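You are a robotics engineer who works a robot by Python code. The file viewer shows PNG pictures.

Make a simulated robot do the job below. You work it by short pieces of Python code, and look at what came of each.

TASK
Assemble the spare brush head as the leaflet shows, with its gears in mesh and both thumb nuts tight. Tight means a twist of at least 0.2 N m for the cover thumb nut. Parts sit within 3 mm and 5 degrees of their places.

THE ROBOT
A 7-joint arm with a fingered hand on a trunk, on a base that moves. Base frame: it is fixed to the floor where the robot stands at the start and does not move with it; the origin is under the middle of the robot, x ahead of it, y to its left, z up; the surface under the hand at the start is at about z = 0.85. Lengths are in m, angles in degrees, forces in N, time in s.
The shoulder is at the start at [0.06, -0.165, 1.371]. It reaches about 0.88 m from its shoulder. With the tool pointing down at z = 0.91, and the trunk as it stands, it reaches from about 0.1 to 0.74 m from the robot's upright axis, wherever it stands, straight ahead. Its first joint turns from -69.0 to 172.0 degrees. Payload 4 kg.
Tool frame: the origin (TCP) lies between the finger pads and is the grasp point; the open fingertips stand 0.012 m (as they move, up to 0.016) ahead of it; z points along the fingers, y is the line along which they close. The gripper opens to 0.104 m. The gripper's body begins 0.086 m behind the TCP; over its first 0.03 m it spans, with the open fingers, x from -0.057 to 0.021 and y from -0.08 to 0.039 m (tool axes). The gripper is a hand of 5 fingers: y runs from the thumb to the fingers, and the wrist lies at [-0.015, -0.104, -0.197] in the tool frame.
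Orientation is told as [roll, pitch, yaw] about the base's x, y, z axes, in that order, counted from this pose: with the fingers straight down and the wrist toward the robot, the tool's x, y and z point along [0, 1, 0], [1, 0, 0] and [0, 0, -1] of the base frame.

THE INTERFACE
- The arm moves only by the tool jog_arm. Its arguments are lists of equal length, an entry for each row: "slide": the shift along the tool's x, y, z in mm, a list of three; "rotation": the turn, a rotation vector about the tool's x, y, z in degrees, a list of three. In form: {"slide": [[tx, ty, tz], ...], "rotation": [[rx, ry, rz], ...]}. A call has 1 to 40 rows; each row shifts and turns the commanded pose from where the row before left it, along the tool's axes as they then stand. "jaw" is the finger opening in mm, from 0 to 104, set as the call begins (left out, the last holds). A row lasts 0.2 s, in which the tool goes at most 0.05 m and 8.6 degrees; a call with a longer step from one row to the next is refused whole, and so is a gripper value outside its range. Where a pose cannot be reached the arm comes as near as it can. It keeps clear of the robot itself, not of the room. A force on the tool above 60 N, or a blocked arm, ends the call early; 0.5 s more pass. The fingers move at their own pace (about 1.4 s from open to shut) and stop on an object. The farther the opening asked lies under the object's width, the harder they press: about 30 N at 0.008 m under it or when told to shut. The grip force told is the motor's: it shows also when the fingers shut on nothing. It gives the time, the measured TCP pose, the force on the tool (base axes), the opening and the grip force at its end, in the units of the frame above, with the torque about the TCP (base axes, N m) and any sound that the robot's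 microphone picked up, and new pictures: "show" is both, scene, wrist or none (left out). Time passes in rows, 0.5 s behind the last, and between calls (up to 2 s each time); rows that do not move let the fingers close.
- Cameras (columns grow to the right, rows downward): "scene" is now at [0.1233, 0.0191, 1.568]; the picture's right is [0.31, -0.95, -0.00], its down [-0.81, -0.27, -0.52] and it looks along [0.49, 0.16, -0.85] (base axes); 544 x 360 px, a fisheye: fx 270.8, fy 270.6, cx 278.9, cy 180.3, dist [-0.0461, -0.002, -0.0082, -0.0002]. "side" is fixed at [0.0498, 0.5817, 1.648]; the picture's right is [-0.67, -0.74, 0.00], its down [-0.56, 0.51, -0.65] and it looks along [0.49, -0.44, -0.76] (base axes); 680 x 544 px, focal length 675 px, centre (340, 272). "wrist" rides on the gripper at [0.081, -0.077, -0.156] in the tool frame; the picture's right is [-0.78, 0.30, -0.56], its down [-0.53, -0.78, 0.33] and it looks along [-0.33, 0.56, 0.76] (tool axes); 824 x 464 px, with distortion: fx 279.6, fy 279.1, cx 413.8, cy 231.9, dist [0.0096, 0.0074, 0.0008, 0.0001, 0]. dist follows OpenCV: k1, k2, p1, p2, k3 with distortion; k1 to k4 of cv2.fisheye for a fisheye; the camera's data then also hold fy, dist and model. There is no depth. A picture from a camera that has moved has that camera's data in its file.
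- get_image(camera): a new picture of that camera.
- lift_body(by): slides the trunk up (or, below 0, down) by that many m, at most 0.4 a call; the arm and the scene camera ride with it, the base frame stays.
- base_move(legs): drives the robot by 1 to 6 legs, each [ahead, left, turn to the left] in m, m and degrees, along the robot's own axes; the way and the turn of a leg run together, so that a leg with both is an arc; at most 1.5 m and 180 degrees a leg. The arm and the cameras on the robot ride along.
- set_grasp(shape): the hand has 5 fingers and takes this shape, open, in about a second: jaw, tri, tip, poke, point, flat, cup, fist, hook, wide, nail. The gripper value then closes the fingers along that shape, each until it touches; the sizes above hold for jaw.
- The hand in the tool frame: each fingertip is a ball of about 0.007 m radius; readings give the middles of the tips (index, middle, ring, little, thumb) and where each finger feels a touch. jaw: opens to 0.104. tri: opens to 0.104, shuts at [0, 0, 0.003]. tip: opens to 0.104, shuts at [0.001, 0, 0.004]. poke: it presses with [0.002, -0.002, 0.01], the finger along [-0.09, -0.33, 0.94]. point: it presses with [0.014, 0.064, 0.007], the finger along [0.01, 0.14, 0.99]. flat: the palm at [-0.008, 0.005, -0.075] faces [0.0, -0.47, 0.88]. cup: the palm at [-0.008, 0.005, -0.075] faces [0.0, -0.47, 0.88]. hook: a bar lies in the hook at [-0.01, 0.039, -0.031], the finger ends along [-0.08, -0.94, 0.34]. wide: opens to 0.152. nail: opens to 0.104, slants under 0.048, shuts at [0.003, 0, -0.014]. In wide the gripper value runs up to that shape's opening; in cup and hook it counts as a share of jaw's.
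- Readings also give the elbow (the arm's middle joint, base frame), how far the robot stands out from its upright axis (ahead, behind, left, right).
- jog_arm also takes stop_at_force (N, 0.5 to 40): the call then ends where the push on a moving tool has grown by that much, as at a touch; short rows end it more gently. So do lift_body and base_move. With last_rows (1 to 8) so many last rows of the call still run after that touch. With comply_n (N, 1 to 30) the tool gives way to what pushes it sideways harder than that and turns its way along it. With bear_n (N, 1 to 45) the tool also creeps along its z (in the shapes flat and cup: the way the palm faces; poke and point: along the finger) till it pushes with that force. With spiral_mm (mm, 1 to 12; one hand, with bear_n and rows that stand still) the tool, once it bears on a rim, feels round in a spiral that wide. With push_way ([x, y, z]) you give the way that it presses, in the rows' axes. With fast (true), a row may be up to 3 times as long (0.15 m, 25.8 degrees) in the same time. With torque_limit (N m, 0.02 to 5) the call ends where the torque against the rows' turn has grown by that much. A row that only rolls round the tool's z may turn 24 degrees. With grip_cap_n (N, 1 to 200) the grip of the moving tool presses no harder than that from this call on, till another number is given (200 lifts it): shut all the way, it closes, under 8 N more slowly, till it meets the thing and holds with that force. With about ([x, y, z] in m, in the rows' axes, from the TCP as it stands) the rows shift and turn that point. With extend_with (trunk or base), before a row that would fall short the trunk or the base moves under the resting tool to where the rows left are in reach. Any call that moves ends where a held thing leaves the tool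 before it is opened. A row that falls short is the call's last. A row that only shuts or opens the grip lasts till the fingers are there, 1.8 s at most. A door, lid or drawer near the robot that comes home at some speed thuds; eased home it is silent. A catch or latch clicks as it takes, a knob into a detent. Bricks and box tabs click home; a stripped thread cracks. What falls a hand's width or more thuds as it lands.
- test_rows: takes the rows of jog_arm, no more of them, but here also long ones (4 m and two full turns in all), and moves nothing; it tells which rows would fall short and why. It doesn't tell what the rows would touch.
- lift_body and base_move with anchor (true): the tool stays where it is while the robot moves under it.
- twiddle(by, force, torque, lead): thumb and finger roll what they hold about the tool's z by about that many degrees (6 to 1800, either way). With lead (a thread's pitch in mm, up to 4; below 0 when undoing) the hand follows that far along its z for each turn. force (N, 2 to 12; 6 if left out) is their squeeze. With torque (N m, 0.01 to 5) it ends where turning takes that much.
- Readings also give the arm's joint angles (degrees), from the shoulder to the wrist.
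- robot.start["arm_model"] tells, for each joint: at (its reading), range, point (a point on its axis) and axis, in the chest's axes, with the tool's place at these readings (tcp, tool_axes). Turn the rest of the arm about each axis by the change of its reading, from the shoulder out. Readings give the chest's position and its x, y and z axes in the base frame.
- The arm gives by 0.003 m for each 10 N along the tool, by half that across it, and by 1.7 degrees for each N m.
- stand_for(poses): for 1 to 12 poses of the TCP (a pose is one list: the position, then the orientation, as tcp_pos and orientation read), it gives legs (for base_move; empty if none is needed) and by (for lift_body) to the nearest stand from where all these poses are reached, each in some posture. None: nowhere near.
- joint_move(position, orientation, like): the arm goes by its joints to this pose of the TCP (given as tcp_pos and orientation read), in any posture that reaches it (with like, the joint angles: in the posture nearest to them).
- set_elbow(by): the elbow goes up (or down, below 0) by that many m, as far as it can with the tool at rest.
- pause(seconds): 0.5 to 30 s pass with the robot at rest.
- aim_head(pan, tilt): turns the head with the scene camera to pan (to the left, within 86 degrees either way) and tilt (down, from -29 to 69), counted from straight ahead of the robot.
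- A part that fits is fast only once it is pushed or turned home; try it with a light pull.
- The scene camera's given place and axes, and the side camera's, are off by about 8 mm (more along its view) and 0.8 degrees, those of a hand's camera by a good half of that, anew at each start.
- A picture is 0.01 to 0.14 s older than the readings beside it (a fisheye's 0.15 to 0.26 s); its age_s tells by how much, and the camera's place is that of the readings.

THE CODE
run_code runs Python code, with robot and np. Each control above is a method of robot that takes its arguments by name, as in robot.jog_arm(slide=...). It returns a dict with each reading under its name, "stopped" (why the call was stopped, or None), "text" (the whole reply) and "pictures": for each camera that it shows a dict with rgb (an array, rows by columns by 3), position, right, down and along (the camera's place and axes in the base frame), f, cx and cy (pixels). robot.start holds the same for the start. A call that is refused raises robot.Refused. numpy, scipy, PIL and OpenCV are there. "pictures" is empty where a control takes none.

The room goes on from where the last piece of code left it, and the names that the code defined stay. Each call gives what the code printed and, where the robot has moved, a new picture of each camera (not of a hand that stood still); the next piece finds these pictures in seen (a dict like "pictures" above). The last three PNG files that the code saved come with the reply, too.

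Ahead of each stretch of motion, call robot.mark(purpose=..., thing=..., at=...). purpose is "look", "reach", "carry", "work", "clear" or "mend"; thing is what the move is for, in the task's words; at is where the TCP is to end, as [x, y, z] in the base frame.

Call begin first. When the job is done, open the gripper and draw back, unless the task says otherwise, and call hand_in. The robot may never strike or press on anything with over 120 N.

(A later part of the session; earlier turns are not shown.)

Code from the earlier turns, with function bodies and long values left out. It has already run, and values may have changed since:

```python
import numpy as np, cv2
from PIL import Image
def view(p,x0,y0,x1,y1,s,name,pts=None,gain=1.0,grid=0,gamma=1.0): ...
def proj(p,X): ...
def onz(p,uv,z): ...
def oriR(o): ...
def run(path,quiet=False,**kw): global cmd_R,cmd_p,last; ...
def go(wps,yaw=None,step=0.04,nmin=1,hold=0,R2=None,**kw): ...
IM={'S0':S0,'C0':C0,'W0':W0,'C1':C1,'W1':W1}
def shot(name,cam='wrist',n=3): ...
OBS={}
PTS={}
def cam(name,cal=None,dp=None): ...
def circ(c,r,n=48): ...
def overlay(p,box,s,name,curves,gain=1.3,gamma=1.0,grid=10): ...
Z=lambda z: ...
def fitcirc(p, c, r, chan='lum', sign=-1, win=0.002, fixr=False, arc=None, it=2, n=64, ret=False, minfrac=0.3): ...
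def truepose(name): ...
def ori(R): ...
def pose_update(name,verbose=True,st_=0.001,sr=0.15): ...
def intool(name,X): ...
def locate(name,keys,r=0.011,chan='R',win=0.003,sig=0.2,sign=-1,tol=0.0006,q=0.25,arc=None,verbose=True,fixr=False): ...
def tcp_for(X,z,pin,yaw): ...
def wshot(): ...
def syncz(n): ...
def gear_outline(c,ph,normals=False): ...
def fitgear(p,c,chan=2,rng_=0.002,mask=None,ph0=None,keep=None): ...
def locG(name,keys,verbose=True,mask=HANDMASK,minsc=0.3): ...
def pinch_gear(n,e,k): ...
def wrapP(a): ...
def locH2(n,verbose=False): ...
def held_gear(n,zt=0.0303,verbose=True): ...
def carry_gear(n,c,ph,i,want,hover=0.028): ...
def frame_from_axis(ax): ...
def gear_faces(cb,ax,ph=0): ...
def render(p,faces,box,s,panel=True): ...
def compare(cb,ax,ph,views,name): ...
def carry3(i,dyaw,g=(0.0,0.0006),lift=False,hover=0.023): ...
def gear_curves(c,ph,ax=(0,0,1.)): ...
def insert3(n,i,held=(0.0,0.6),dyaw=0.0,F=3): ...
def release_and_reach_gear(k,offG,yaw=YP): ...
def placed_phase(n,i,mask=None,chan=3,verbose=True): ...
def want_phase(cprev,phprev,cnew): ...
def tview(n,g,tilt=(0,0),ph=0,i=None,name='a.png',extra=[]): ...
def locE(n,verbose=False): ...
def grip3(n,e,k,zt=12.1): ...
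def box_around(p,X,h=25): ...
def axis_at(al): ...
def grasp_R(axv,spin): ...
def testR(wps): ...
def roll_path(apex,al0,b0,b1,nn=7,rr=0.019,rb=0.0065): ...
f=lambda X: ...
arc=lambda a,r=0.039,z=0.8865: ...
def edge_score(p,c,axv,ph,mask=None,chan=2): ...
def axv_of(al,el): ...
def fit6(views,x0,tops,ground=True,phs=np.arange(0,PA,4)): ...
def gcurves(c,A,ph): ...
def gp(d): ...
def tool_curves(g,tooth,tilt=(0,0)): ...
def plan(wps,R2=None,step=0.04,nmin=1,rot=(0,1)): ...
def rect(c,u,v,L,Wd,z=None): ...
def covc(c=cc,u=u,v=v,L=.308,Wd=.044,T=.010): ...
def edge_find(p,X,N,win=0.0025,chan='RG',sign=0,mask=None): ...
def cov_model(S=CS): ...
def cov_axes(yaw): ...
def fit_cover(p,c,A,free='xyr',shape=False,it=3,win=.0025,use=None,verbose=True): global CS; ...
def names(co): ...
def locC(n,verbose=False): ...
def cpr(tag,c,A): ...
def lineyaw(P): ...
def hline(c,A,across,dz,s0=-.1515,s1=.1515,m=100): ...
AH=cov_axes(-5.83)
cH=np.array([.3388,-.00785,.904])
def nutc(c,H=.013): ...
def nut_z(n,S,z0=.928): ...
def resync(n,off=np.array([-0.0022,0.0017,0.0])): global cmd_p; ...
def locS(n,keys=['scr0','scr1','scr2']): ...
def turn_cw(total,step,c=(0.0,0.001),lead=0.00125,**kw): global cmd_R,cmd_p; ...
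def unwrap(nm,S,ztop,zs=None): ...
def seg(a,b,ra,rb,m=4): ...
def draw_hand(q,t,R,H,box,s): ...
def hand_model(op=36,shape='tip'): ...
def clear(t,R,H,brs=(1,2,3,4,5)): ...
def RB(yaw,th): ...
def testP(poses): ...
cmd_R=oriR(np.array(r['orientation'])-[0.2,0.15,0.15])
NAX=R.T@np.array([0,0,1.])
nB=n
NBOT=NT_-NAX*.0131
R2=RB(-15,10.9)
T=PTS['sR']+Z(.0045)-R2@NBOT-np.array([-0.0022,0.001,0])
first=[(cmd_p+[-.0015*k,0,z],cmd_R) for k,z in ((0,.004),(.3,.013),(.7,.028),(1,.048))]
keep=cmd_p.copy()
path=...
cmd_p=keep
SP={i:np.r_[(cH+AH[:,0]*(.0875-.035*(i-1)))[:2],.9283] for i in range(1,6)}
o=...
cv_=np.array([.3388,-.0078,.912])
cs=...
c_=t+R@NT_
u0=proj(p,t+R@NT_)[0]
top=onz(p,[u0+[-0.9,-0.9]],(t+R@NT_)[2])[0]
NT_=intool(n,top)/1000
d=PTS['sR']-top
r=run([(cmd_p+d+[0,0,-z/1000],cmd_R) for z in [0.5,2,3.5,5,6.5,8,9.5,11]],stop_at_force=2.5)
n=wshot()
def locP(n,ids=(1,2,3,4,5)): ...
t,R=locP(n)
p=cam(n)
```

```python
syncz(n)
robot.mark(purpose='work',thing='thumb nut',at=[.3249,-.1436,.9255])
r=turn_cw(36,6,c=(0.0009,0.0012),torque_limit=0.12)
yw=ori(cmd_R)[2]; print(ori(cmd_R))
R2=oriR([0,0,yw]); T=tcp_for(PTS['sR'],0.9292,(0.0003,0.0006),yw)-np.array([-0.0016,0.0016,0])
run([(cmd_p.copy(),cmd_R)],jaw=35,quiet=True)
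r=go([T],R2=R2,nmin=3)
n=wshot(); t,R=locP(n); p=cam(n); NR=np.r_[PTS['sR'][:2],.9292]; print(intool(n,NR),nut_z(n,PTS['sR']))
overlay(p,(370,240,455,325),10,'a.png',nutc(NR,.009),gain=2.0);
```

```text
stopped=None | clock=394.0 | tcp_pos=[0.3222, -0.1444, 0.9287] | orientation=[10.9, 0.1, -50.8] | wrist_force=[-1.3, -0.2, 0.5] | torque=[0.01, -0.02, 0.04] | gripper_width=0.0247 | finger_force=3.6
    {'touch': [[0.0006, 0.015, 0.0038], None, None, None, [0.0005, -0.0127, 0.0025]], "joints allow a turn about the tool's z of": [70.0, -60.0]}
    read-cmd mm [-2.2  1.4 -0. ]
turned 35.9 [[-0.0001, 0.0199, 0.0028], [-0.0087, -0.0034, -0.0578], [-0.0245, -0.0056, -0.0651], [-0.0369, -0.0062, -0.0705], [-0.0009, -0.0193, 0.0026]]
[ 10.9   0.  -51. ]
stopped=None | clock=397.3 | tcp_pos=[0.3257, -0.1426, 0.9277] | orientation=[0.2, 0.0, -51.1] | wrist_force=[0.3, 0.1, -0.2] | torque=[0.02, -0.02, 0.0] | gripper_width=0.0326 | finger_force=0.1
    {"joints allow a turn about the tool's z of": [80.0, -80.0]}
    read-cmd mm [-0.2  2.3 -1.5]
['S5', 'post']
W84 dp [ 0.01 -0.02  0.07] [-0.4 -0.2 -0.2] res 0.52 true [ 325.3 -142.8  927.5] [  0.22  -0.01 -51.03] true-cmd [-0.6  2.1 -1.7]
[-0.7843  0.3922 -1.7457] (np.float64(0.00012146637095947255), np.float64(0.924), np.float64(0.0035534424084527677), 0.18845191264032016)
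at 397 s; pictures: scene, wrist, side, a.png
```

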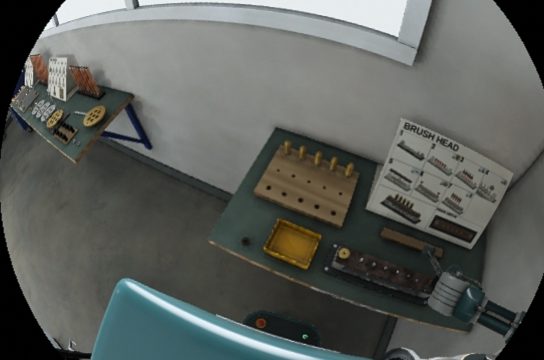

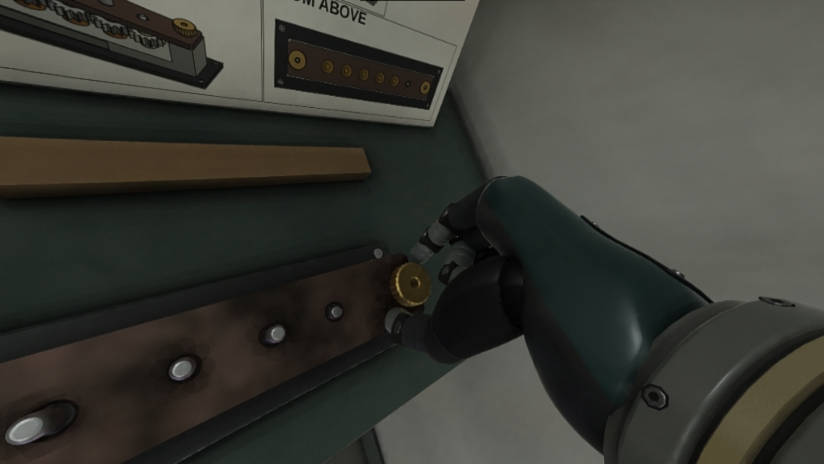

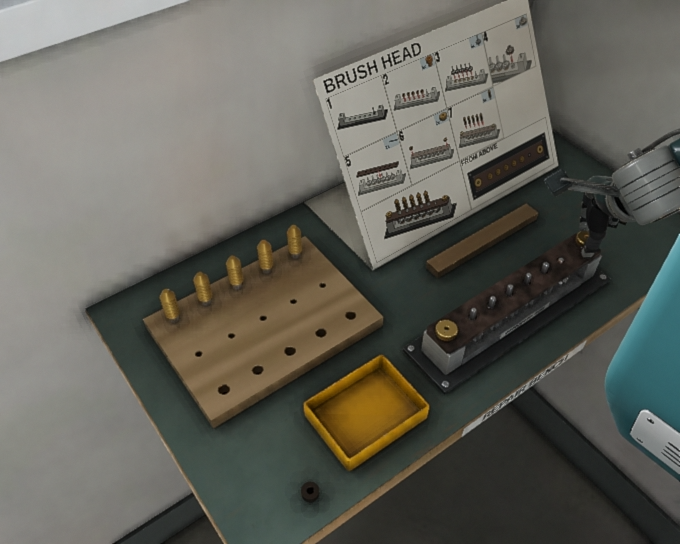

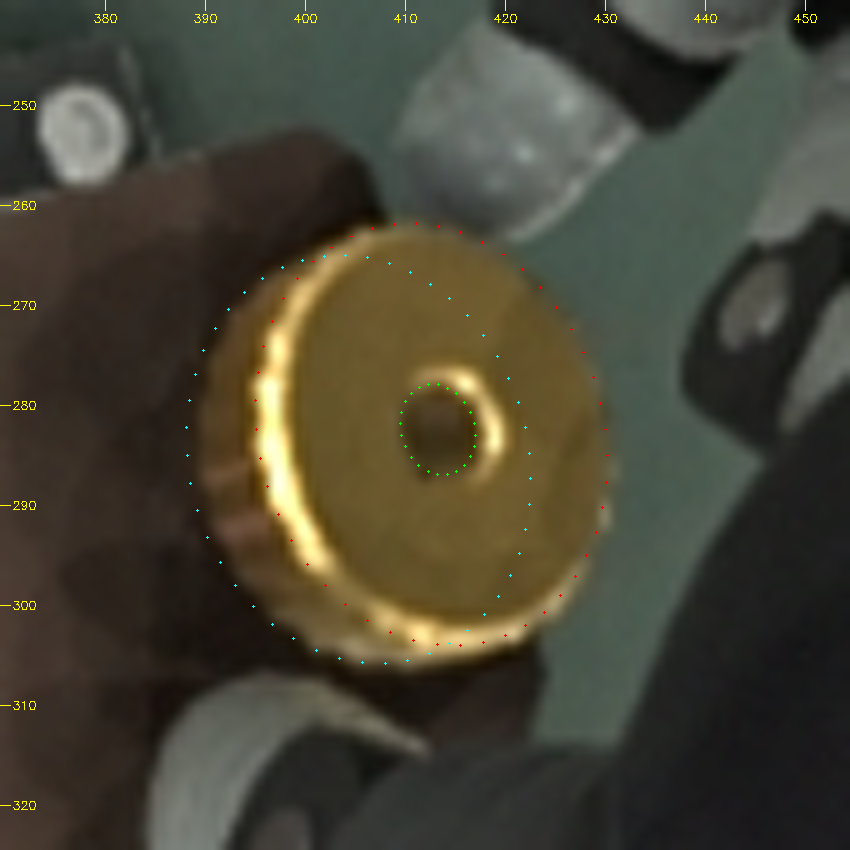

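```python
e=intool(n,NR); d=R@np.array([e[0]-0.5,e[1]-0.5,0])/1000; d[2]=0.0014
run([(cmd_p+d,cmd_R)],quiet=True)
r=robot.twiddle(by=1260,force=6,lead=1.15); last=r; print(r['stopped'],{k:r.get(k) for k in ('clock','tcp_pos','orientation','wrist_force','torque','gripper_width','fingers rolled','strokes','sound')})
n=wshot(); t,R=locP(n); p=cam(n); NR=np.r_[PTS['sR'][:2],.9257]; print(intool(n,NR))
o=fitcirc(p,NR,.014,'RB',-1,win=.0015,it=3); print(o,(o[0]-NR)*1000)
overlay(p,(370,240,455,325),10,'a.png',nutc(NR,.009),gain=2.0);
```

```text
None {'clock': 488.7, 'tcp_pos': [0.3268, -0.1454, 0.9228], 'orientation': [-0.1, 0.3, -7.8], 'wrist_force': [0.0, 0.2, 1.8], 'torque': [-0.04, -0.01, 0.01], 'gripper_width': 0.0304, 'fingers rolled': 1260.0, 'strokes': 30, 'sound': None}
['S2', 'S3', 'S4', 'S5', 'post', 'scr2']
W85 dp [-0.01 -0.1   0.17] [-0.3  0.3 -0.1] res 1.23 true [ 326.5 -145.1  922.7] [-0.09  0.2  -7.63] true-cmd [ 1.6  0.5 -7.9]
[ 1.3097 -1.7657 -2.9771]
(array([ 0.3244, -0.1437,  0.9257]), np.float64(0.014182870270334469), 0.18628615092652034, 63) [-0.5314 -0.0514  0.    ]
at 489 s; pictures: scene, wrist, side, a.png
```

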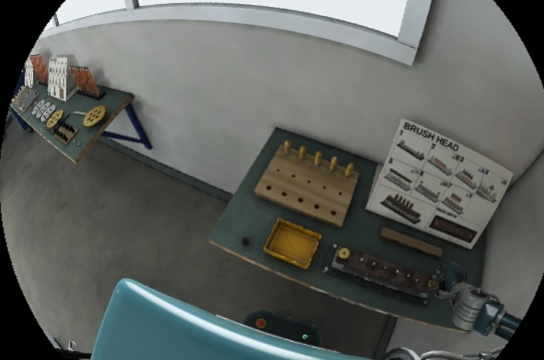

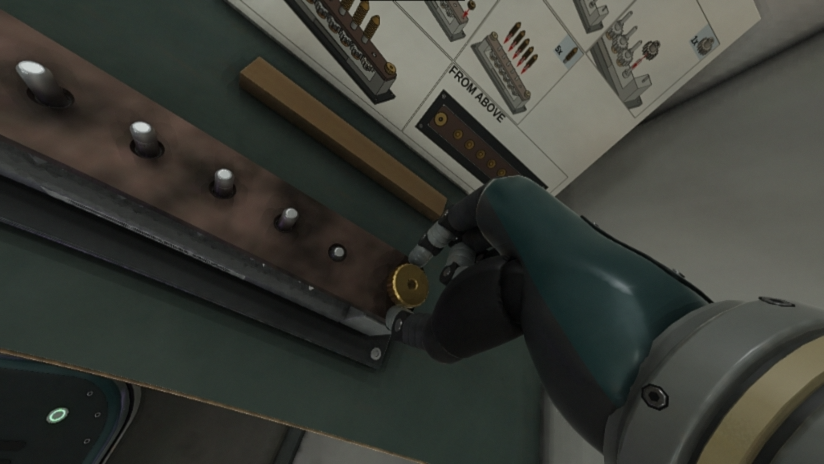

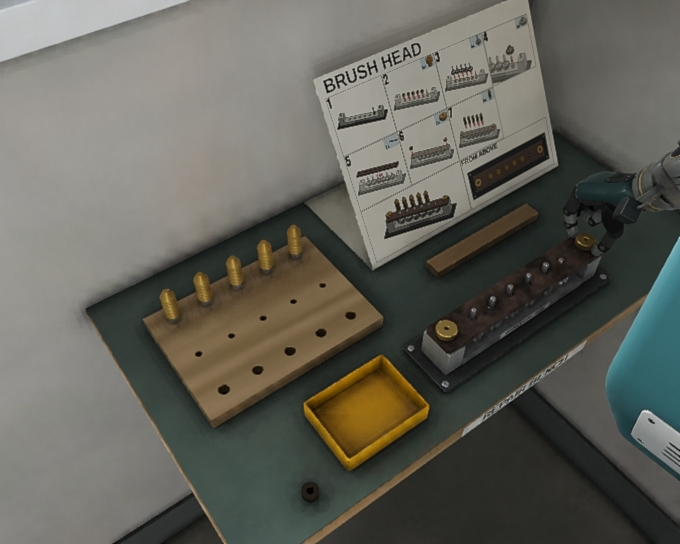

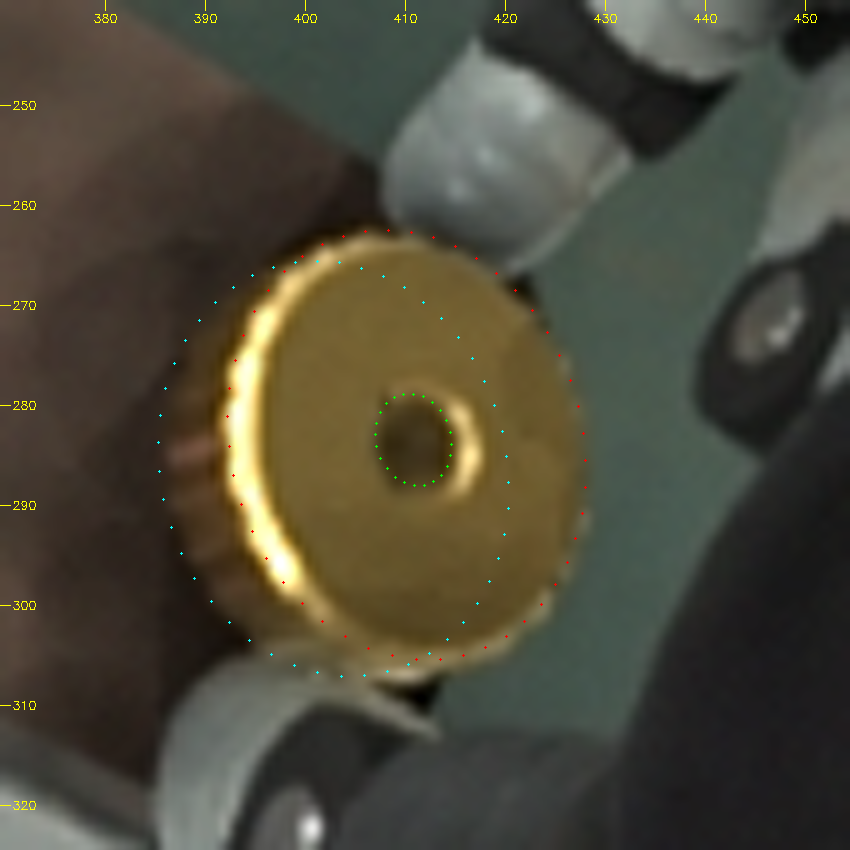

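```python
OFFR=np.array([-0.0014,0.0016,0])
resync(n,OFFR); cmd_p[2]-=0.0005; cmd_R=oriR(np.array(last['orientation'])-[0.1,0.1,0.1])
NR=np.r_[.3247,-.1436,.9255]
T=tcp_for(NR,0.945,(-0.0002,0.001),-8)-OFFR
robot.mark(purpose='reach',thing='thumb nut',at=[T[0],T[1],0.9255])
r=go([T],yaw=-8,nmin=3,jaw=40)
last=robot.set_grasp(shape='tri')
n=wshot(); t,R=locP(n); p=cam(n)
o=fitcirc(p,NR,.014,'RB',-1,win=.0015,it=3); print((o[0]-NR)*1000,o[1:]); e=intool(n,NR); print(e); syncz(n)
assert np.hypot(e[0],e[1]-1)<4
d=R@np.array([e[0]+0.2,e[1]-1.0,0])/1000; d[2]=-(e[2]-0.1)/1000
T=cmd_p+d
r=run([(cmd_p+d*[1,1,k],cmd_R) for k in (.15,.4,.7,.9,1)],jaw=40,quiet=True); print(r['tcp_pos'],r['wrist_force'],r['gripper_width'])
r=run([(T,cmd_R)]*4,jaw=0,grip_cap_n=200); print(r['fingertips'])
n=wshot(); t,R=locP(n); p=cam(n); print(intool(n,NR)); nT0=n
overlay(p,(360,240,460,340),9,'a.png',nutc(NR,.009),gain=1.8);
```

```text
stopped=None | clock=489.8 | tcp_pos=[0.323, -0.1448, 0.9447] | orientation=[-0.1, 0.3, -7.8] | wrist_force=[0.1, 0.5, 0.0] | torque=[0.02, -0.01, 0.01] | gripper_width=0.0401 | finger_force=0.0
    {"joints allow a turn about the tool's z of": [120.0, -130.0]}
    read-cmd mm [-2.1  0.1 -0.3]
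['S2', 'S3', 'S4', 'S5', 'post', 'scr2']
W86 dp [ 0.   -0.1   0.11] [-0.   1.2  0.4] res 1.16 true [ 323.5 -143.9  945.4] [ 0.22  0.   -7.59] true-cmd [-1.6  1.   0.4]
[-0.3205 -0.171   0.    ] (np.float64(0.014222916606057089), 0.1517629134519206, 64)
[ 0.3435  1.1604 19.9398]
[0.3249, -0.1446, 0.9254] [-0.2, -0.2, -0.6] 0.0433
stopped=None | clock=494.2 | tcp_pos=[0.3253, -0.1447, 0.9252] | orientation=[0.2, 0.1, -7.7] | wrist_force=[0.7, -0.6, -0.2] | torque=[-0.03, -0.03, 0.0] | gripper_width=0.0177 | finger_force=21.0
    {'mean force': [0.4, -0.1, -0.04], 'touch': [[0.0068, 0.0125, 0.0038], [-0.0074, 0.0112, 0.0042], None, None, [0.0008, -0.0146, 0.003]], "joints allow a turn about the tool's z of": [120.0, -30.0]}
    read-cmd mm [-0.1 -0.4 -0.4]
[[0.0104, 0.0151, 0.0038], [-0.0082, 0.0146, 0.0039], [-0.0243, -0.0073, -0.0631], [-0.0362, -0.0072, -0.069], [0.0001, -0.0187, 0.0029]]
['S2', 'S3', 'S4', 'S5', 'post', 'scr2']
W87 dp [ 0.01 -0.1   0.1 ] [-0.8  1.  -0.2] res 1.09 true [ 324.5 -143.7  925. ] [ 0.22  0.01 -7.6 ] true-cmd [-0.8  0.6 -0.6]
[ 0.1403  0.1545 -0.4963]
at 494 s; pictures: scene, wrist, side, a.png
```

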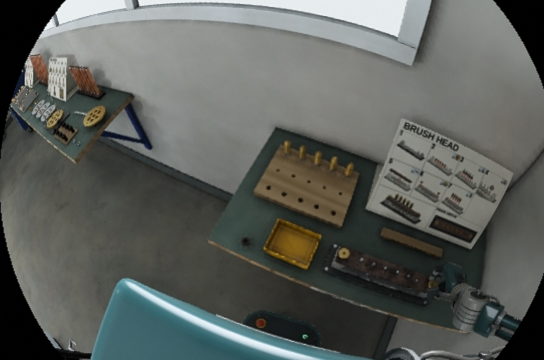

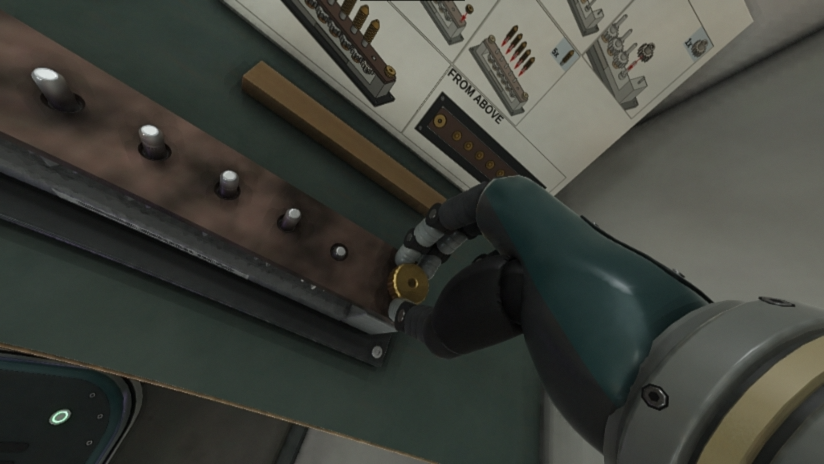

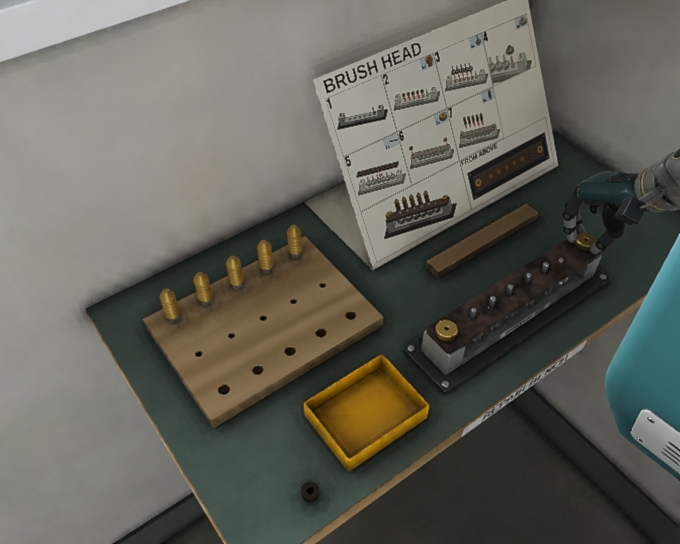

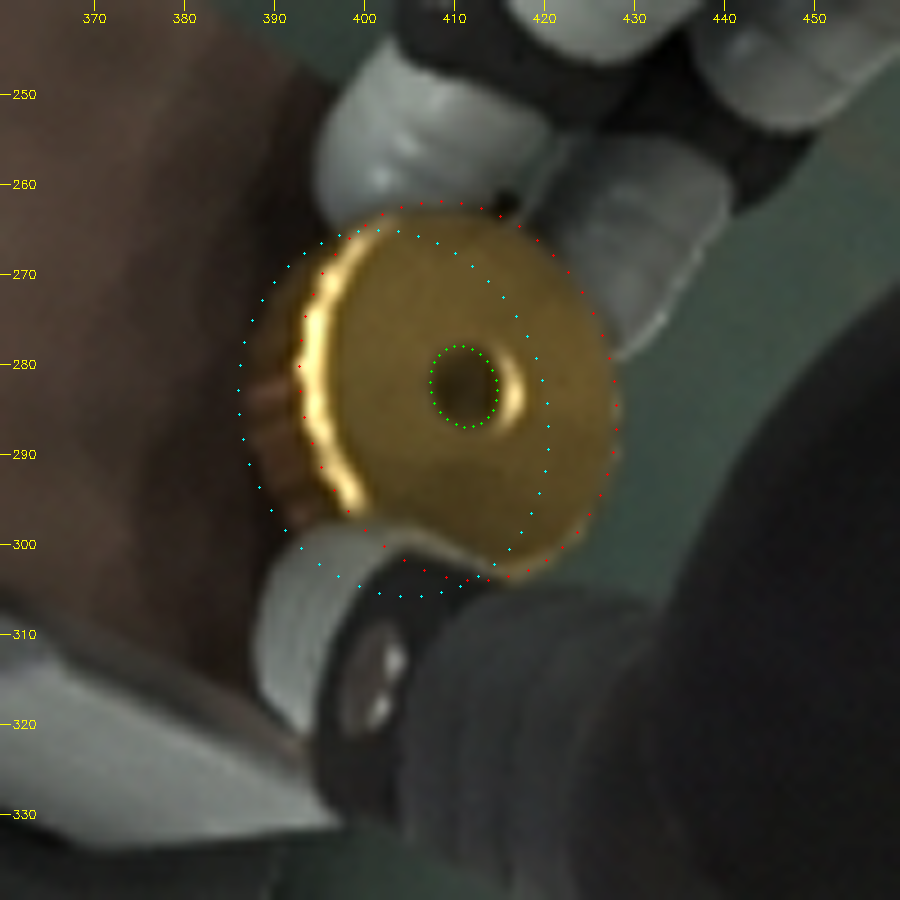

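```python
robot.mark(purpose='work',thing='thumb nut',at=[.3247,-.1436,.9250])
r=turn_cw(96,3,c=(0.0001,0.0004),torque_limit=0.35)
print(r['torque'],r.get('sound'))
n=wshot(); t,R=locP(n); p=cam(n); print(intool(n,NR))
ims=[]
for nm in [nT0,n]:
    im=cv2.resize(unwrap(nm,PTS['sR'],.9255),None,fx=1,fy=2.5); im=cv2.cvtColor(im,cv2.COLOR_GRAY2RGB); cv2.putText(im,nm+' yaw %.1f'%ori(truepose(nm)[1])[2],(5,20),0,.6,(255,255,0),2); ims+= [im,np.zeros((4,im.shape[1],3),np.uint8)]
Image.fromarray(np.vstack(ims)).save('a.png')
```

```text
stopped=None | clock=502.7 | tcp_pos=[0.316, -0.1493, 0.9261] | orientation=[-0.6, -1.1, -104.1] | wrist_force=[-13.6, -13.7, -0.5] | torque=[-0.11, 0.03, -0.13] | gripper_width=0.0009 | finger_force=30.0
    {'touch': [[0.0095, 0.0051, 0.0049], None, None, None, [-0.0086, 0.0019, 0.0023]], "joints allow a turn about the tool's z of": [30.0, -130.0]}
    read-cmd mm [-9.8 -5.4  0.8]
turned 96.4 [[0.009, 0.0101, 0.005], [-0.0087, 0.0075, 0.003], [-0.0249, -0.004, -0.0663], [-0.037, -0.0062, -0.0702], [-0.0076, 0.0049, -0.003]]
[-0.11, 0.03, -0.13] None
['post', 'scr2']
W88 dp [ 0.05  0.08 -0.2 ] [ 0.2  0.1 -2. ] res 0.58 true [ 316.2 -149.2  924.1] [  -0.69   -1.07 -104.3 ] true-cmd [-9.6 -5.4 -1.1]
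[ 6.8106 -7.5405 -1.5738]
at 503 s; pictures: scene, wrist, side, a.png
```

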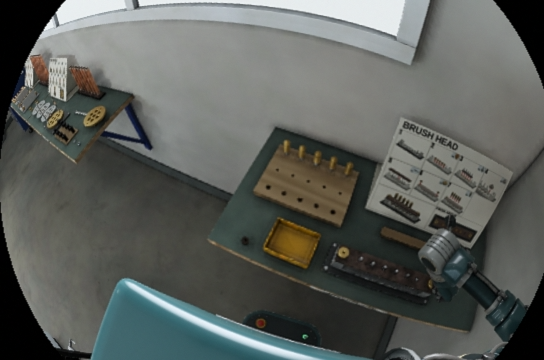

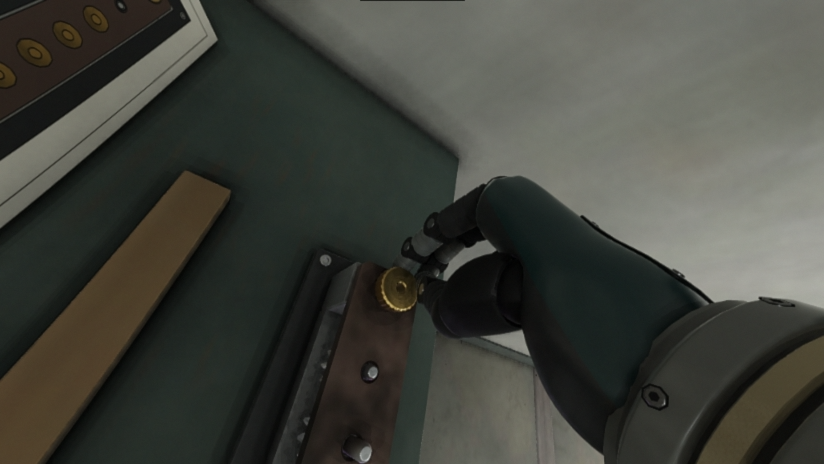

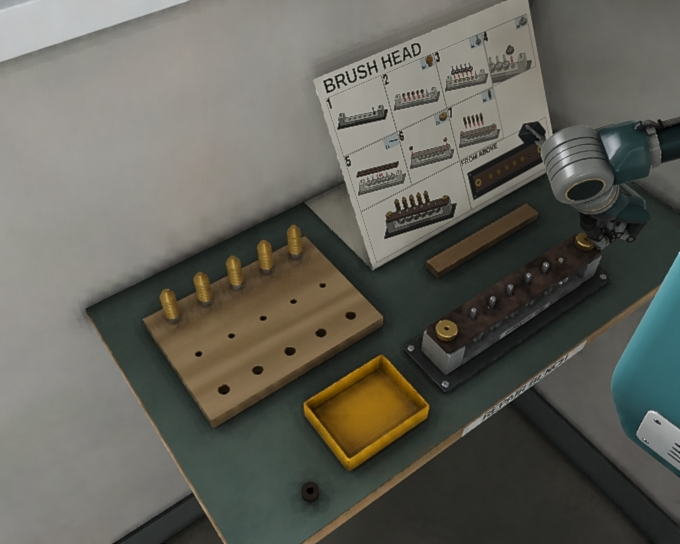

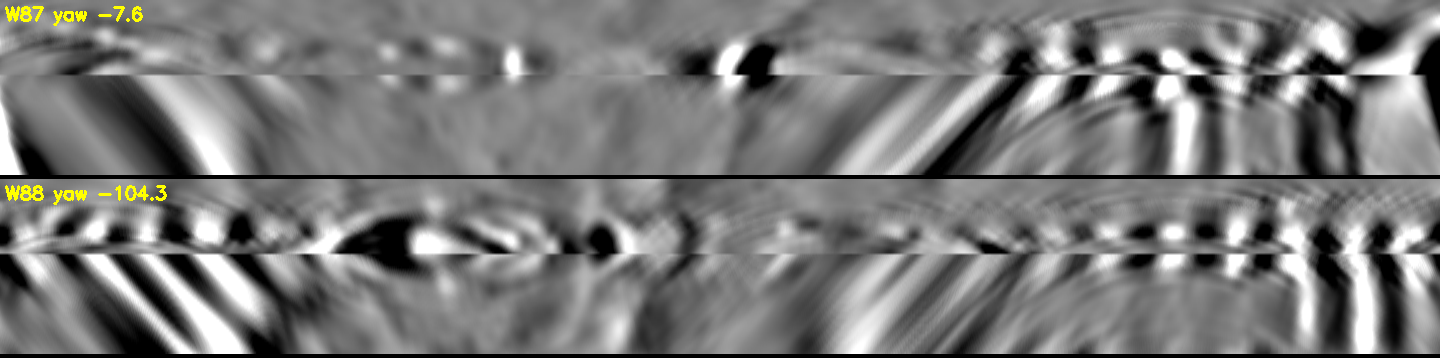

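```python
robot.mark(purpose='mend',thing='thumb nut',at=[.3247,-.1436,.9255])
r=run([(cmd_p+dd,cmd_R) for dd in ([-.008,-.006,0.0005],[-.013,-.010,.005],[-.013,-.010,.015],[-.011,-.008,.024])])
T=tcp_for(NR,0.946,(-0.0002,0.001),-10)-np.array([-.0012,.001,0])
r=go([T],yaw=-10,jaw=40); print(r['fingertips'])
n=wshot(); t,R=locP(n); p=cam(n)
o=fitcirc(p,NR,.014,'RB',-1,win=.0015,it=3); print((o[0]-NR)*1000,o[1:]); e=intool(n,NR); print(e)
overlay(p,(350,240,450,340),9,'a.png',nutc(NR,.009),gain=1.8);
```

```text
stopped=stopped in row 4: the held thing left the tool; the commanded pose is now the measured one | clock=503.9 | tcp_pos=[0.3123, -0.1558, 0.9333] | orientation=[0.0, -0.6, -103.7] | wrist_force=[-0.4, 0.4, -0.3] | torque=[-0.02, 0.0, 0.0] | gripper_width=0.0 | finger_force=30.0
    {"joints allow a turn about the tool's z of": [30.0, -360.0], 'stopped in row 4': 'the held thing left the tool; the commanded pose is now the measured one'}
    read-cmd mm [ -2.5  -3.9 -16. ]
stopped=None | clock=507.6 | tcp_pos=[0.3225, -0.1495, 0.9301] | orientation=[-0.5, 0.3, -9.8] | wrist_force=[0.4, 0.0, -0.2] | torque=[0.03, -0.01, 0.0] | gripper_width=0.0409 | finger_force=0.1
    {"joints allow a turn about the tool's z of": [120.0, -110.0]}
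    read-cmd mm [ -2.4  -5.3 -15.9]
[[0.0087, 0.027, 0.0041], [-0.0078, 0.0276, 0.0042], [-0.0247, -0.0073, -0.0561], [-0.0358, -0.0081, -0.0607], [-0.0002, -0.0288, 0.0034]]
['S3', 'S4', 'S5', 'post', 'scr2']
W89 dp [-0.11 -0.06  0.25] [-0.4  1.3  0.2] res 0.47 true [ 322.1 -148.2  930.3] [-0.6   0.22 -9.55] true-cmd [ -2.8  -4.  -15.7]
[-0.0918 -0.0371  0.    ] (np.float64(0.014145860359005303), 0.19407658444802434, 64)
[4.9946 1.8034 4.7344]
at 508 s; pictures: scene, wrist, side, a.png
```

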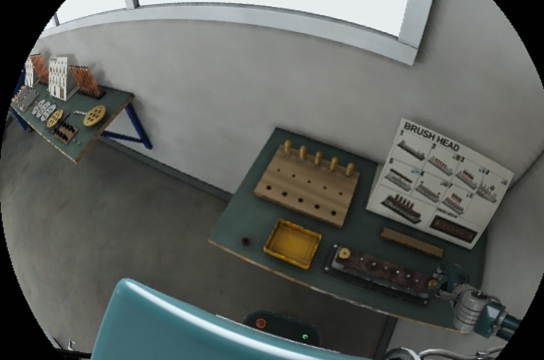

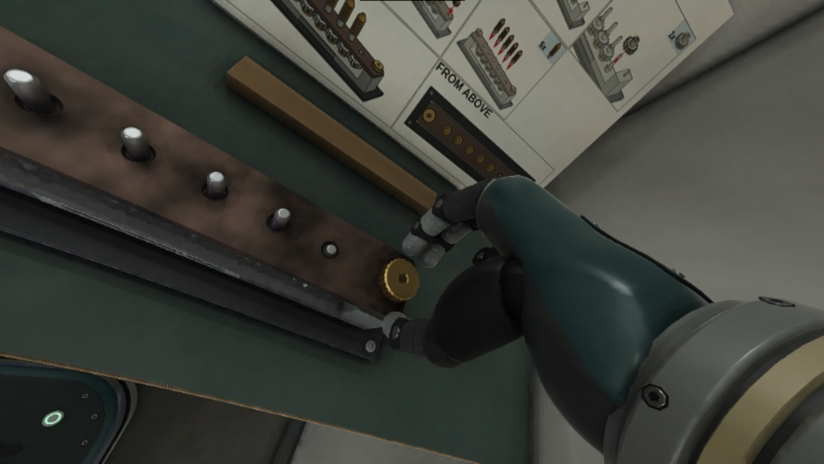

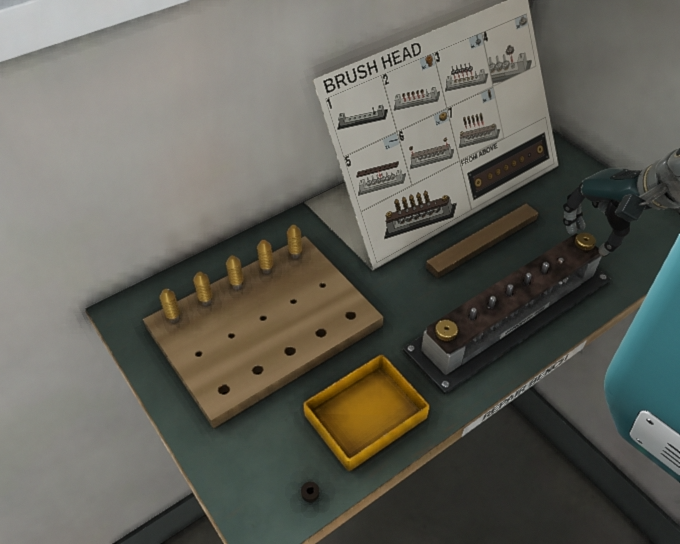

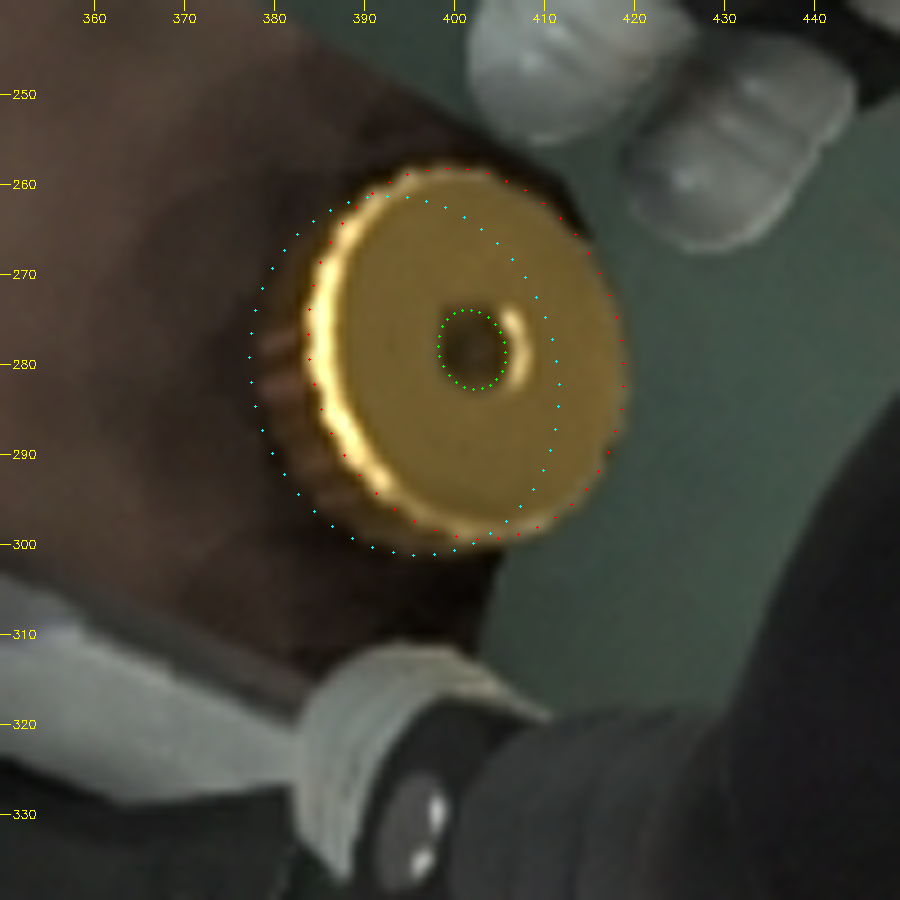

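```python
resync(n,np.array([-.0012,.001,0])); cmd_R=oriR(np.array([-0.75,0.15,-9.9]))
R2=oriR([0,0,-10]); T=tcp_for(NR,0.9255,(-0.0016,0.001),-10)-np.array([-.0012,.001,0])
r=go([T],R2=R2,nmin=2,quiet=True); assert not r['stopped']
r=run([(T,cmd_R)]*4,jaw=0,grip_cap_n=28); print(r['fingertips']); assert not r['stopped']
n=wshot(); t,R=locP(n); e=intool(n,NR); print(e); nT0=n
r=turn_cw(24,2,c=(e[0]/1000,e[1]/1000),torque_limit=0.28)
print(r['torque'],r.get('sound'))
n=wshot(); t,R=locP(n); p=cam(n); print(intool(n,NR))
ims=[]
for nm in [nT0,n]:
    im=cv2.resize(unwrap(nm,PTS['sR'],.9255),None,fx=1,fy=2.5); im=cv2.cvtColor(im,cv2.COLOR_GRAY2RGB); cv2.putText(im,nm+' yaw %.1f'%ori(truepose(nm)[1])[2],(5,20),0,.6,(255,255,0),2); ims+= [im,np.zeros((4,im.shape[1],3),np.uint8)]
Image.fromarray(np.vstack(ims)).save('a.png')
```

```text
stopped=None | clock=510.1 | tcp_pos=[0.3244, -0.1434, 0.9275] | orientation=[0.0, -0.1, -9.7] | wrist_force=[2.7, -1.9, 1.0] | torque=[0.01, -0.04, 0.03] | gripper_width=0.0166 | finger_force=28.3
    {'mean force': [1.19, -0.45, 0.47], 'touch': [[0.0071, 0.011, 0.0043], [-0.0068, 0.012, 0.0043], None, None, [0.0, -0.0143, 0.0036]], "joints allow a turn about the tool's z of": [120.0, -110.0]}
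    read-cmd mm [-0.8 -0.5  2. ]
[[0.0082, 0.0139, 0.005], [-0.0094, 0.0158, 0.0039], [-0.0253, -0.0072, -0.062], [-0.036, -0.0071, -0.0681], [0.0002, -0.0178, 0.0032]]
['S2', 'S3', 'S4', 'S5', 'post', 'scr2']
W90 dp [ 0.01 -0.11  0.07] [ 0.2  1.1 -0.9] res 1.27 true [ 324.6 -142.3  926.6] [ 0.03 -0.2  -9.63] true-cmd [-0.6  0.5  1.1]
[-1.2291  0.3265  1.1133]
stopped=stopped in row 8: the torque grew by the amount asked; the commanded pose is now the measured one | clock=514.0 | tcp_pos=[0.3252, -0.1414, 0.9262] | orientation=[0.5, 0.3, -23.3] | wrist_force=[2.1, -0.8, -0.2] | torque=[-0.11, -0.06, 0.21] | gripper_width=0.0159 | finger_force=27.9
    {'touch': [[0.0042, 0.0133, 0.0042], [-0.0112, 0.0097, 0.0041], None, None, [-0.0014, -0.013, 0.0013]], "joints allow a turn about the tool's z of": [110.0, -120.0], 'stopped in row 8': 'the torque grew by the amount asked; the commanded pose is now the measured one'}
    read-cmd mm [-0.5  1.5  0.8]
turned 13.6 [[0.006, 0.0163, 0.004], [-0.015, 0.0126, 0.0043], [-0.0245, -0.0052, -0.065], [-0.0373, -0.0059, -0.0699], [-0.0032, -0.0175, 0.0022]]
[-0.11, -0.06, 0.21] None
['S3', 'S4', 'S5', 'post']
W91 dp [-0.   -0.01  0.14] [-0.5  0.4 -0.2] res 0.4 true [ 324.7 -141.   926. ] [  0.5    0.29 -23.16] true-cmd [-0.8  1.9  0.5]
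[-2.4373  1.0044  0.4523]
at 514 s; pictures: scene, wrist, side, a.png
```

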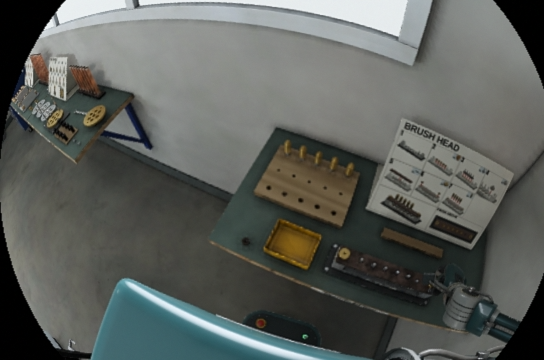

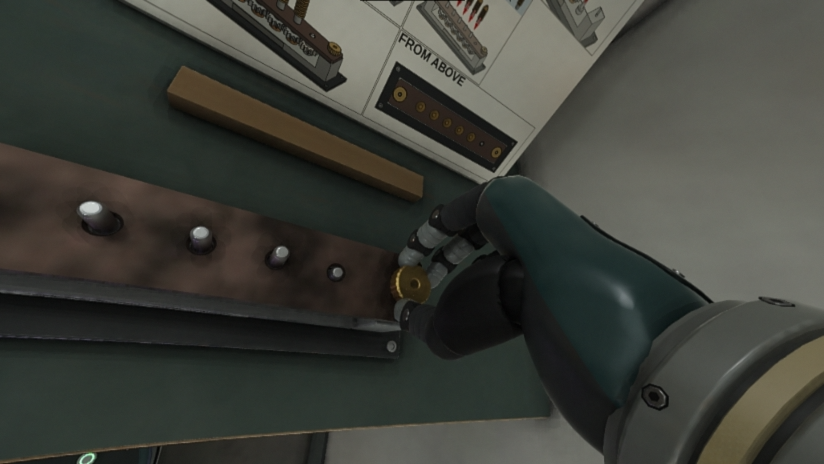

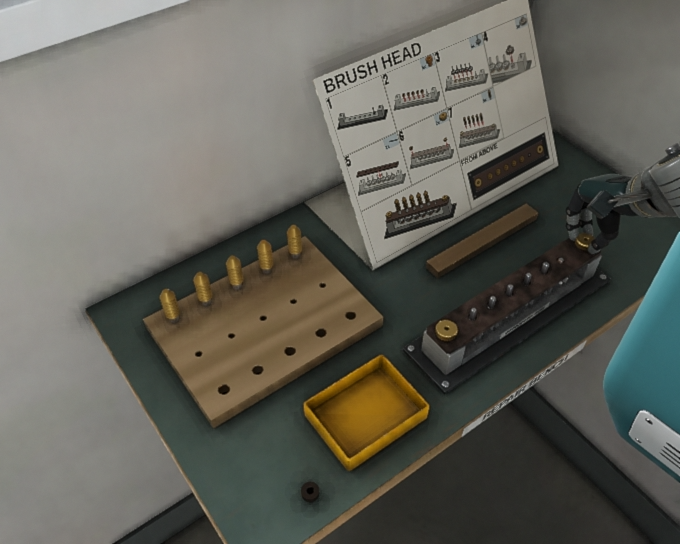

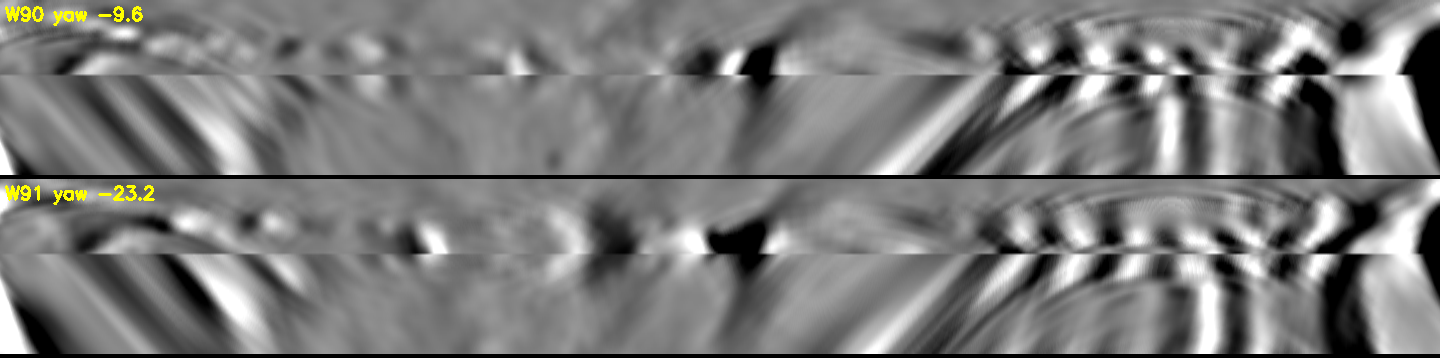

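```python
r=turn_cw(8,2,c=(-0.0022,0.001),torque_limit=0.14)
print(r['torque'],r.get('sound'))
n0=n; n=wshot(); t,R=locP(n); p=cam(n); print(intool(n,NR))
ims=[]
for nm in [nT0,n0,n]:
    im=cv2.resize(unwrap(nm,PTS['sR'],.9255),None,fx=1,fy=2.5); im=cv2.cvtColor(im,cv2.COLOR_GRAY2RGB); cv2.putText(im,nm+' yaw %.1f'%ori(truepose(nm)[1])[2],(5,20),0,.6,(255,255,0),2); ims+= [im,np.zeros((4,im.shape[1],3),np.uint8)]
Image.fromarray(np.vstack(ims)).save('a.png')
```

```text
stopped=None | clock=515.4 | tcp_pos=[0.3236, -0.1469, 0.9261] | orientation=[0.0, 0.4, -31.6] | wrist_force=[0.1, -6.1, -0.4] | torque=[-0.08, 0.0, 0.03] | gripper_width=0.0158 | finger_force=27.6
    {'touch': [[0.0074, 0.0119, 0.0032], [-0.0061, 0.0103, 0.0034], None, None, [-0.0015, -0.0145, 0.0025]], "joints allow a turn about the tool's z of": [100.0, -130.0]}
    read-cmd mm [-2.2 -4.   0.7]
turned 8.3 [[0.0088, 0.0155, 0.0037], [-0.0081, 0.0136, 0.0044], [-0.0245, -0.0052, -0.065], [-0.0373, -0.0059, -0.0699], [-0.0032, -0.0175, 0.0022]]
[-0.08, 0.0, 0.03] None
['S3', 'S4', 'S5', 'post']
W92 dp [ 0.   -0.03  0.32] [ 0.2  1.3 -0.5] res 0.46 true [ 323.8 -145.6  925.6] [  0.01   0.38 -31.28] true-cmd [-2.  -2.7  0.2]
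[ 2.1616 -0.2509  0.1503]
at 515 s; pictures: scene, wrist, side, a.png
```

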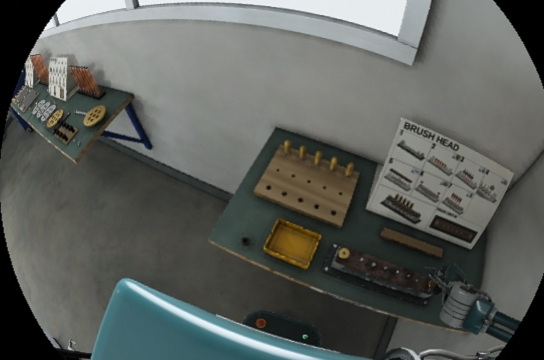

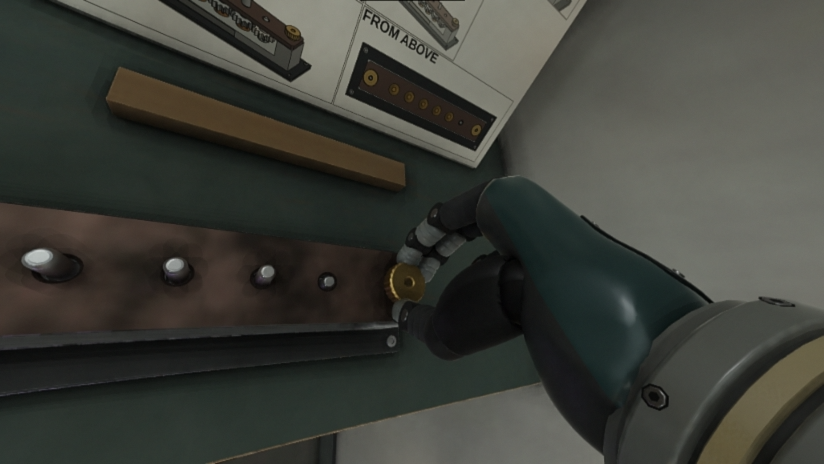

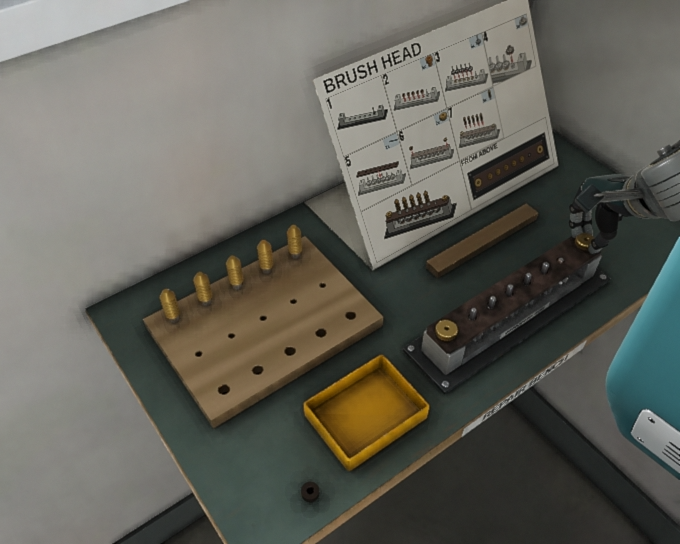

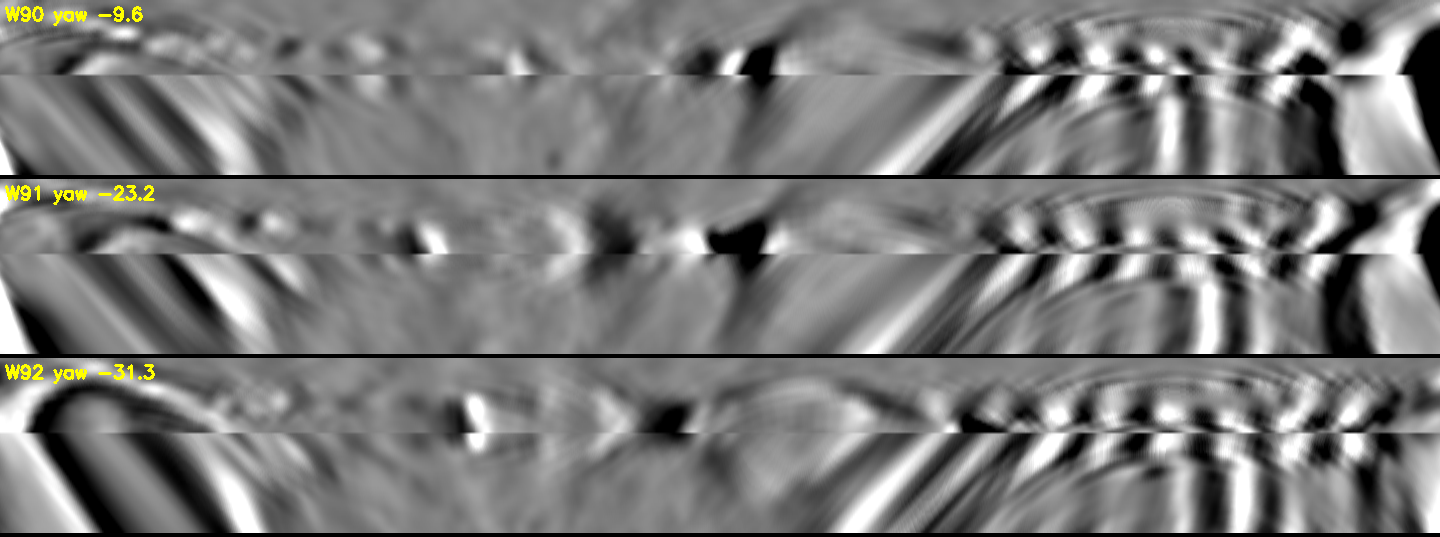

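```python
r=run([(cmd_p.copy(),cmd_R)]*2,jaw=36,quiet=True)
n=wshot(); t,R=locP(n); e=intool(n,NR); print(e,r['stopped'])
d=R@np.array([e[0]+1.2,e[1]-1.0,0])/1000; d[2]=-(e[2]+0.2)/1000; print(d*1000)
r=run([(cmd_p+d,cmd_R)]*4,jaw=0,grip_cap_n=28); print(r['fingertips']); assert not r['stopped']
n=wshot(); t,R=locP(n); e=intool(n,NR); print(e); nT0=n
r=turn_cw(13.5,1.5,c=(e[0]/1000,e[1]/1000))
n=wshot(); t,R=locP(n); print(intool(n,NR))
ims=[]
for nm in [nT0,n]:
    im=cv2.resize(unwrap(nm,PTS['sR'],.9255),None,fx=1,fy=2.5); im=cv2.cvtColor(im,cv2.COLOR_GRAY2RGB); cv2.putText(im,nm+' yaw %.1f'%ori(truepose(nm)[1])[2],(5,20),0,.6,(255,255,0),2); ims+= [im,np.zeros((4,im.shape[1],3),np.uint8)]
Image.fromarray(np.vstack(ims)).save('a.png')
```

```text
['S3', 'S4', 'S5', 'post']
W93 dp [ 0.01 -0.02  0.18] [0.  1.3 0.3] res 0.4 true [ 323.6 -147.1  925.8] [ -0.08   0.48 -31.42] true-cmd [-2.2 -4.2  0.4]
[ 3.5216 -0.8924  0.2818] None
[ 0.8463  5.0159 -0.4818]
stopped=None | clock=519.2 | tcp_pos=[0.3259, -0.1357, 0.926] | orientation=[0.3, 0.2, -31.6] | wrist_force=[1.4, 0.7, 0.1] | torque=[-0.06, -0.02, 0.01] | gripper_width=0.017 | finger_force=28.4
    {'mean force': [0.79, -0.6, 0.09], 'touch': [[0.0051, 0.0087, 0.0036], [-0.0078, 0.0168, 0.0041], None, None, [-0.0021, -0.0105, 0.0036]], "joints allow a turn about the tool's z of": [100.0, -60.0]}
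    read-cmd mm [-0.8  2.2  1.1]
[[0.009, 0.012, 0.0042], [-0.0094, 0.021, 0.0044], [-0.0246, -0.0069, -0.0565], [-0.0355, -0.0079, -0.063], [0.0012, -0.0152, 0.0026]]
['S3', 'S4', 'S5', 'post']
W94 dp [ 0.01 -0.02  0.17] [ 0.  -0.3 -0.2] res 0.47 true [ 325.9 -136.   925.8] [  0.32   0.19 -31.43] true-cmd [-0.8  1.9  0.8]
[-7.1404  2.9334  0.229 ]
stopped=None | clock=521.7 | tcp_pos=[0.3337, -0.1371, 0.9265] | orientation=[0.8, 0.2, -44.8] | wrist_force=[13.7, 0.1, 0.3] | torque=[-0.01, -0.06, 0.21] | gripper_width=0.004 | finger_force=27.9
    {'touch': [None, [-0.0094, 0.012, 0.0038], None, None, None], "joints allow a turn about the tool's z of": [80.0, -70.0]}
    read-cmd mm [5.3 1.3 1.6]
turned 13.2 [[0.0099, 0.0054, 0.0033], [-0.0101, 0.0158, 0.0045], [-0.0256, -0.0047, -0.0641], [-0.0369, -0.0051, -0.0698], [0.0075, 0.0008, -0.0011]]
['S3', 'S4', 'S5', 'post']
W95 dp [ 0.04 -0.02  0.08] [ 0.4  0.8 -0.1] res 0.54 true [ 334.1 -136.3  926.4] [  0.85   0.21 -44.72] true-cmd [5.6 2.1 1.5]
[-11.7983  -1.5046   0.6926]
at 522 s; pictures: scene, wrist, side, a.png
```

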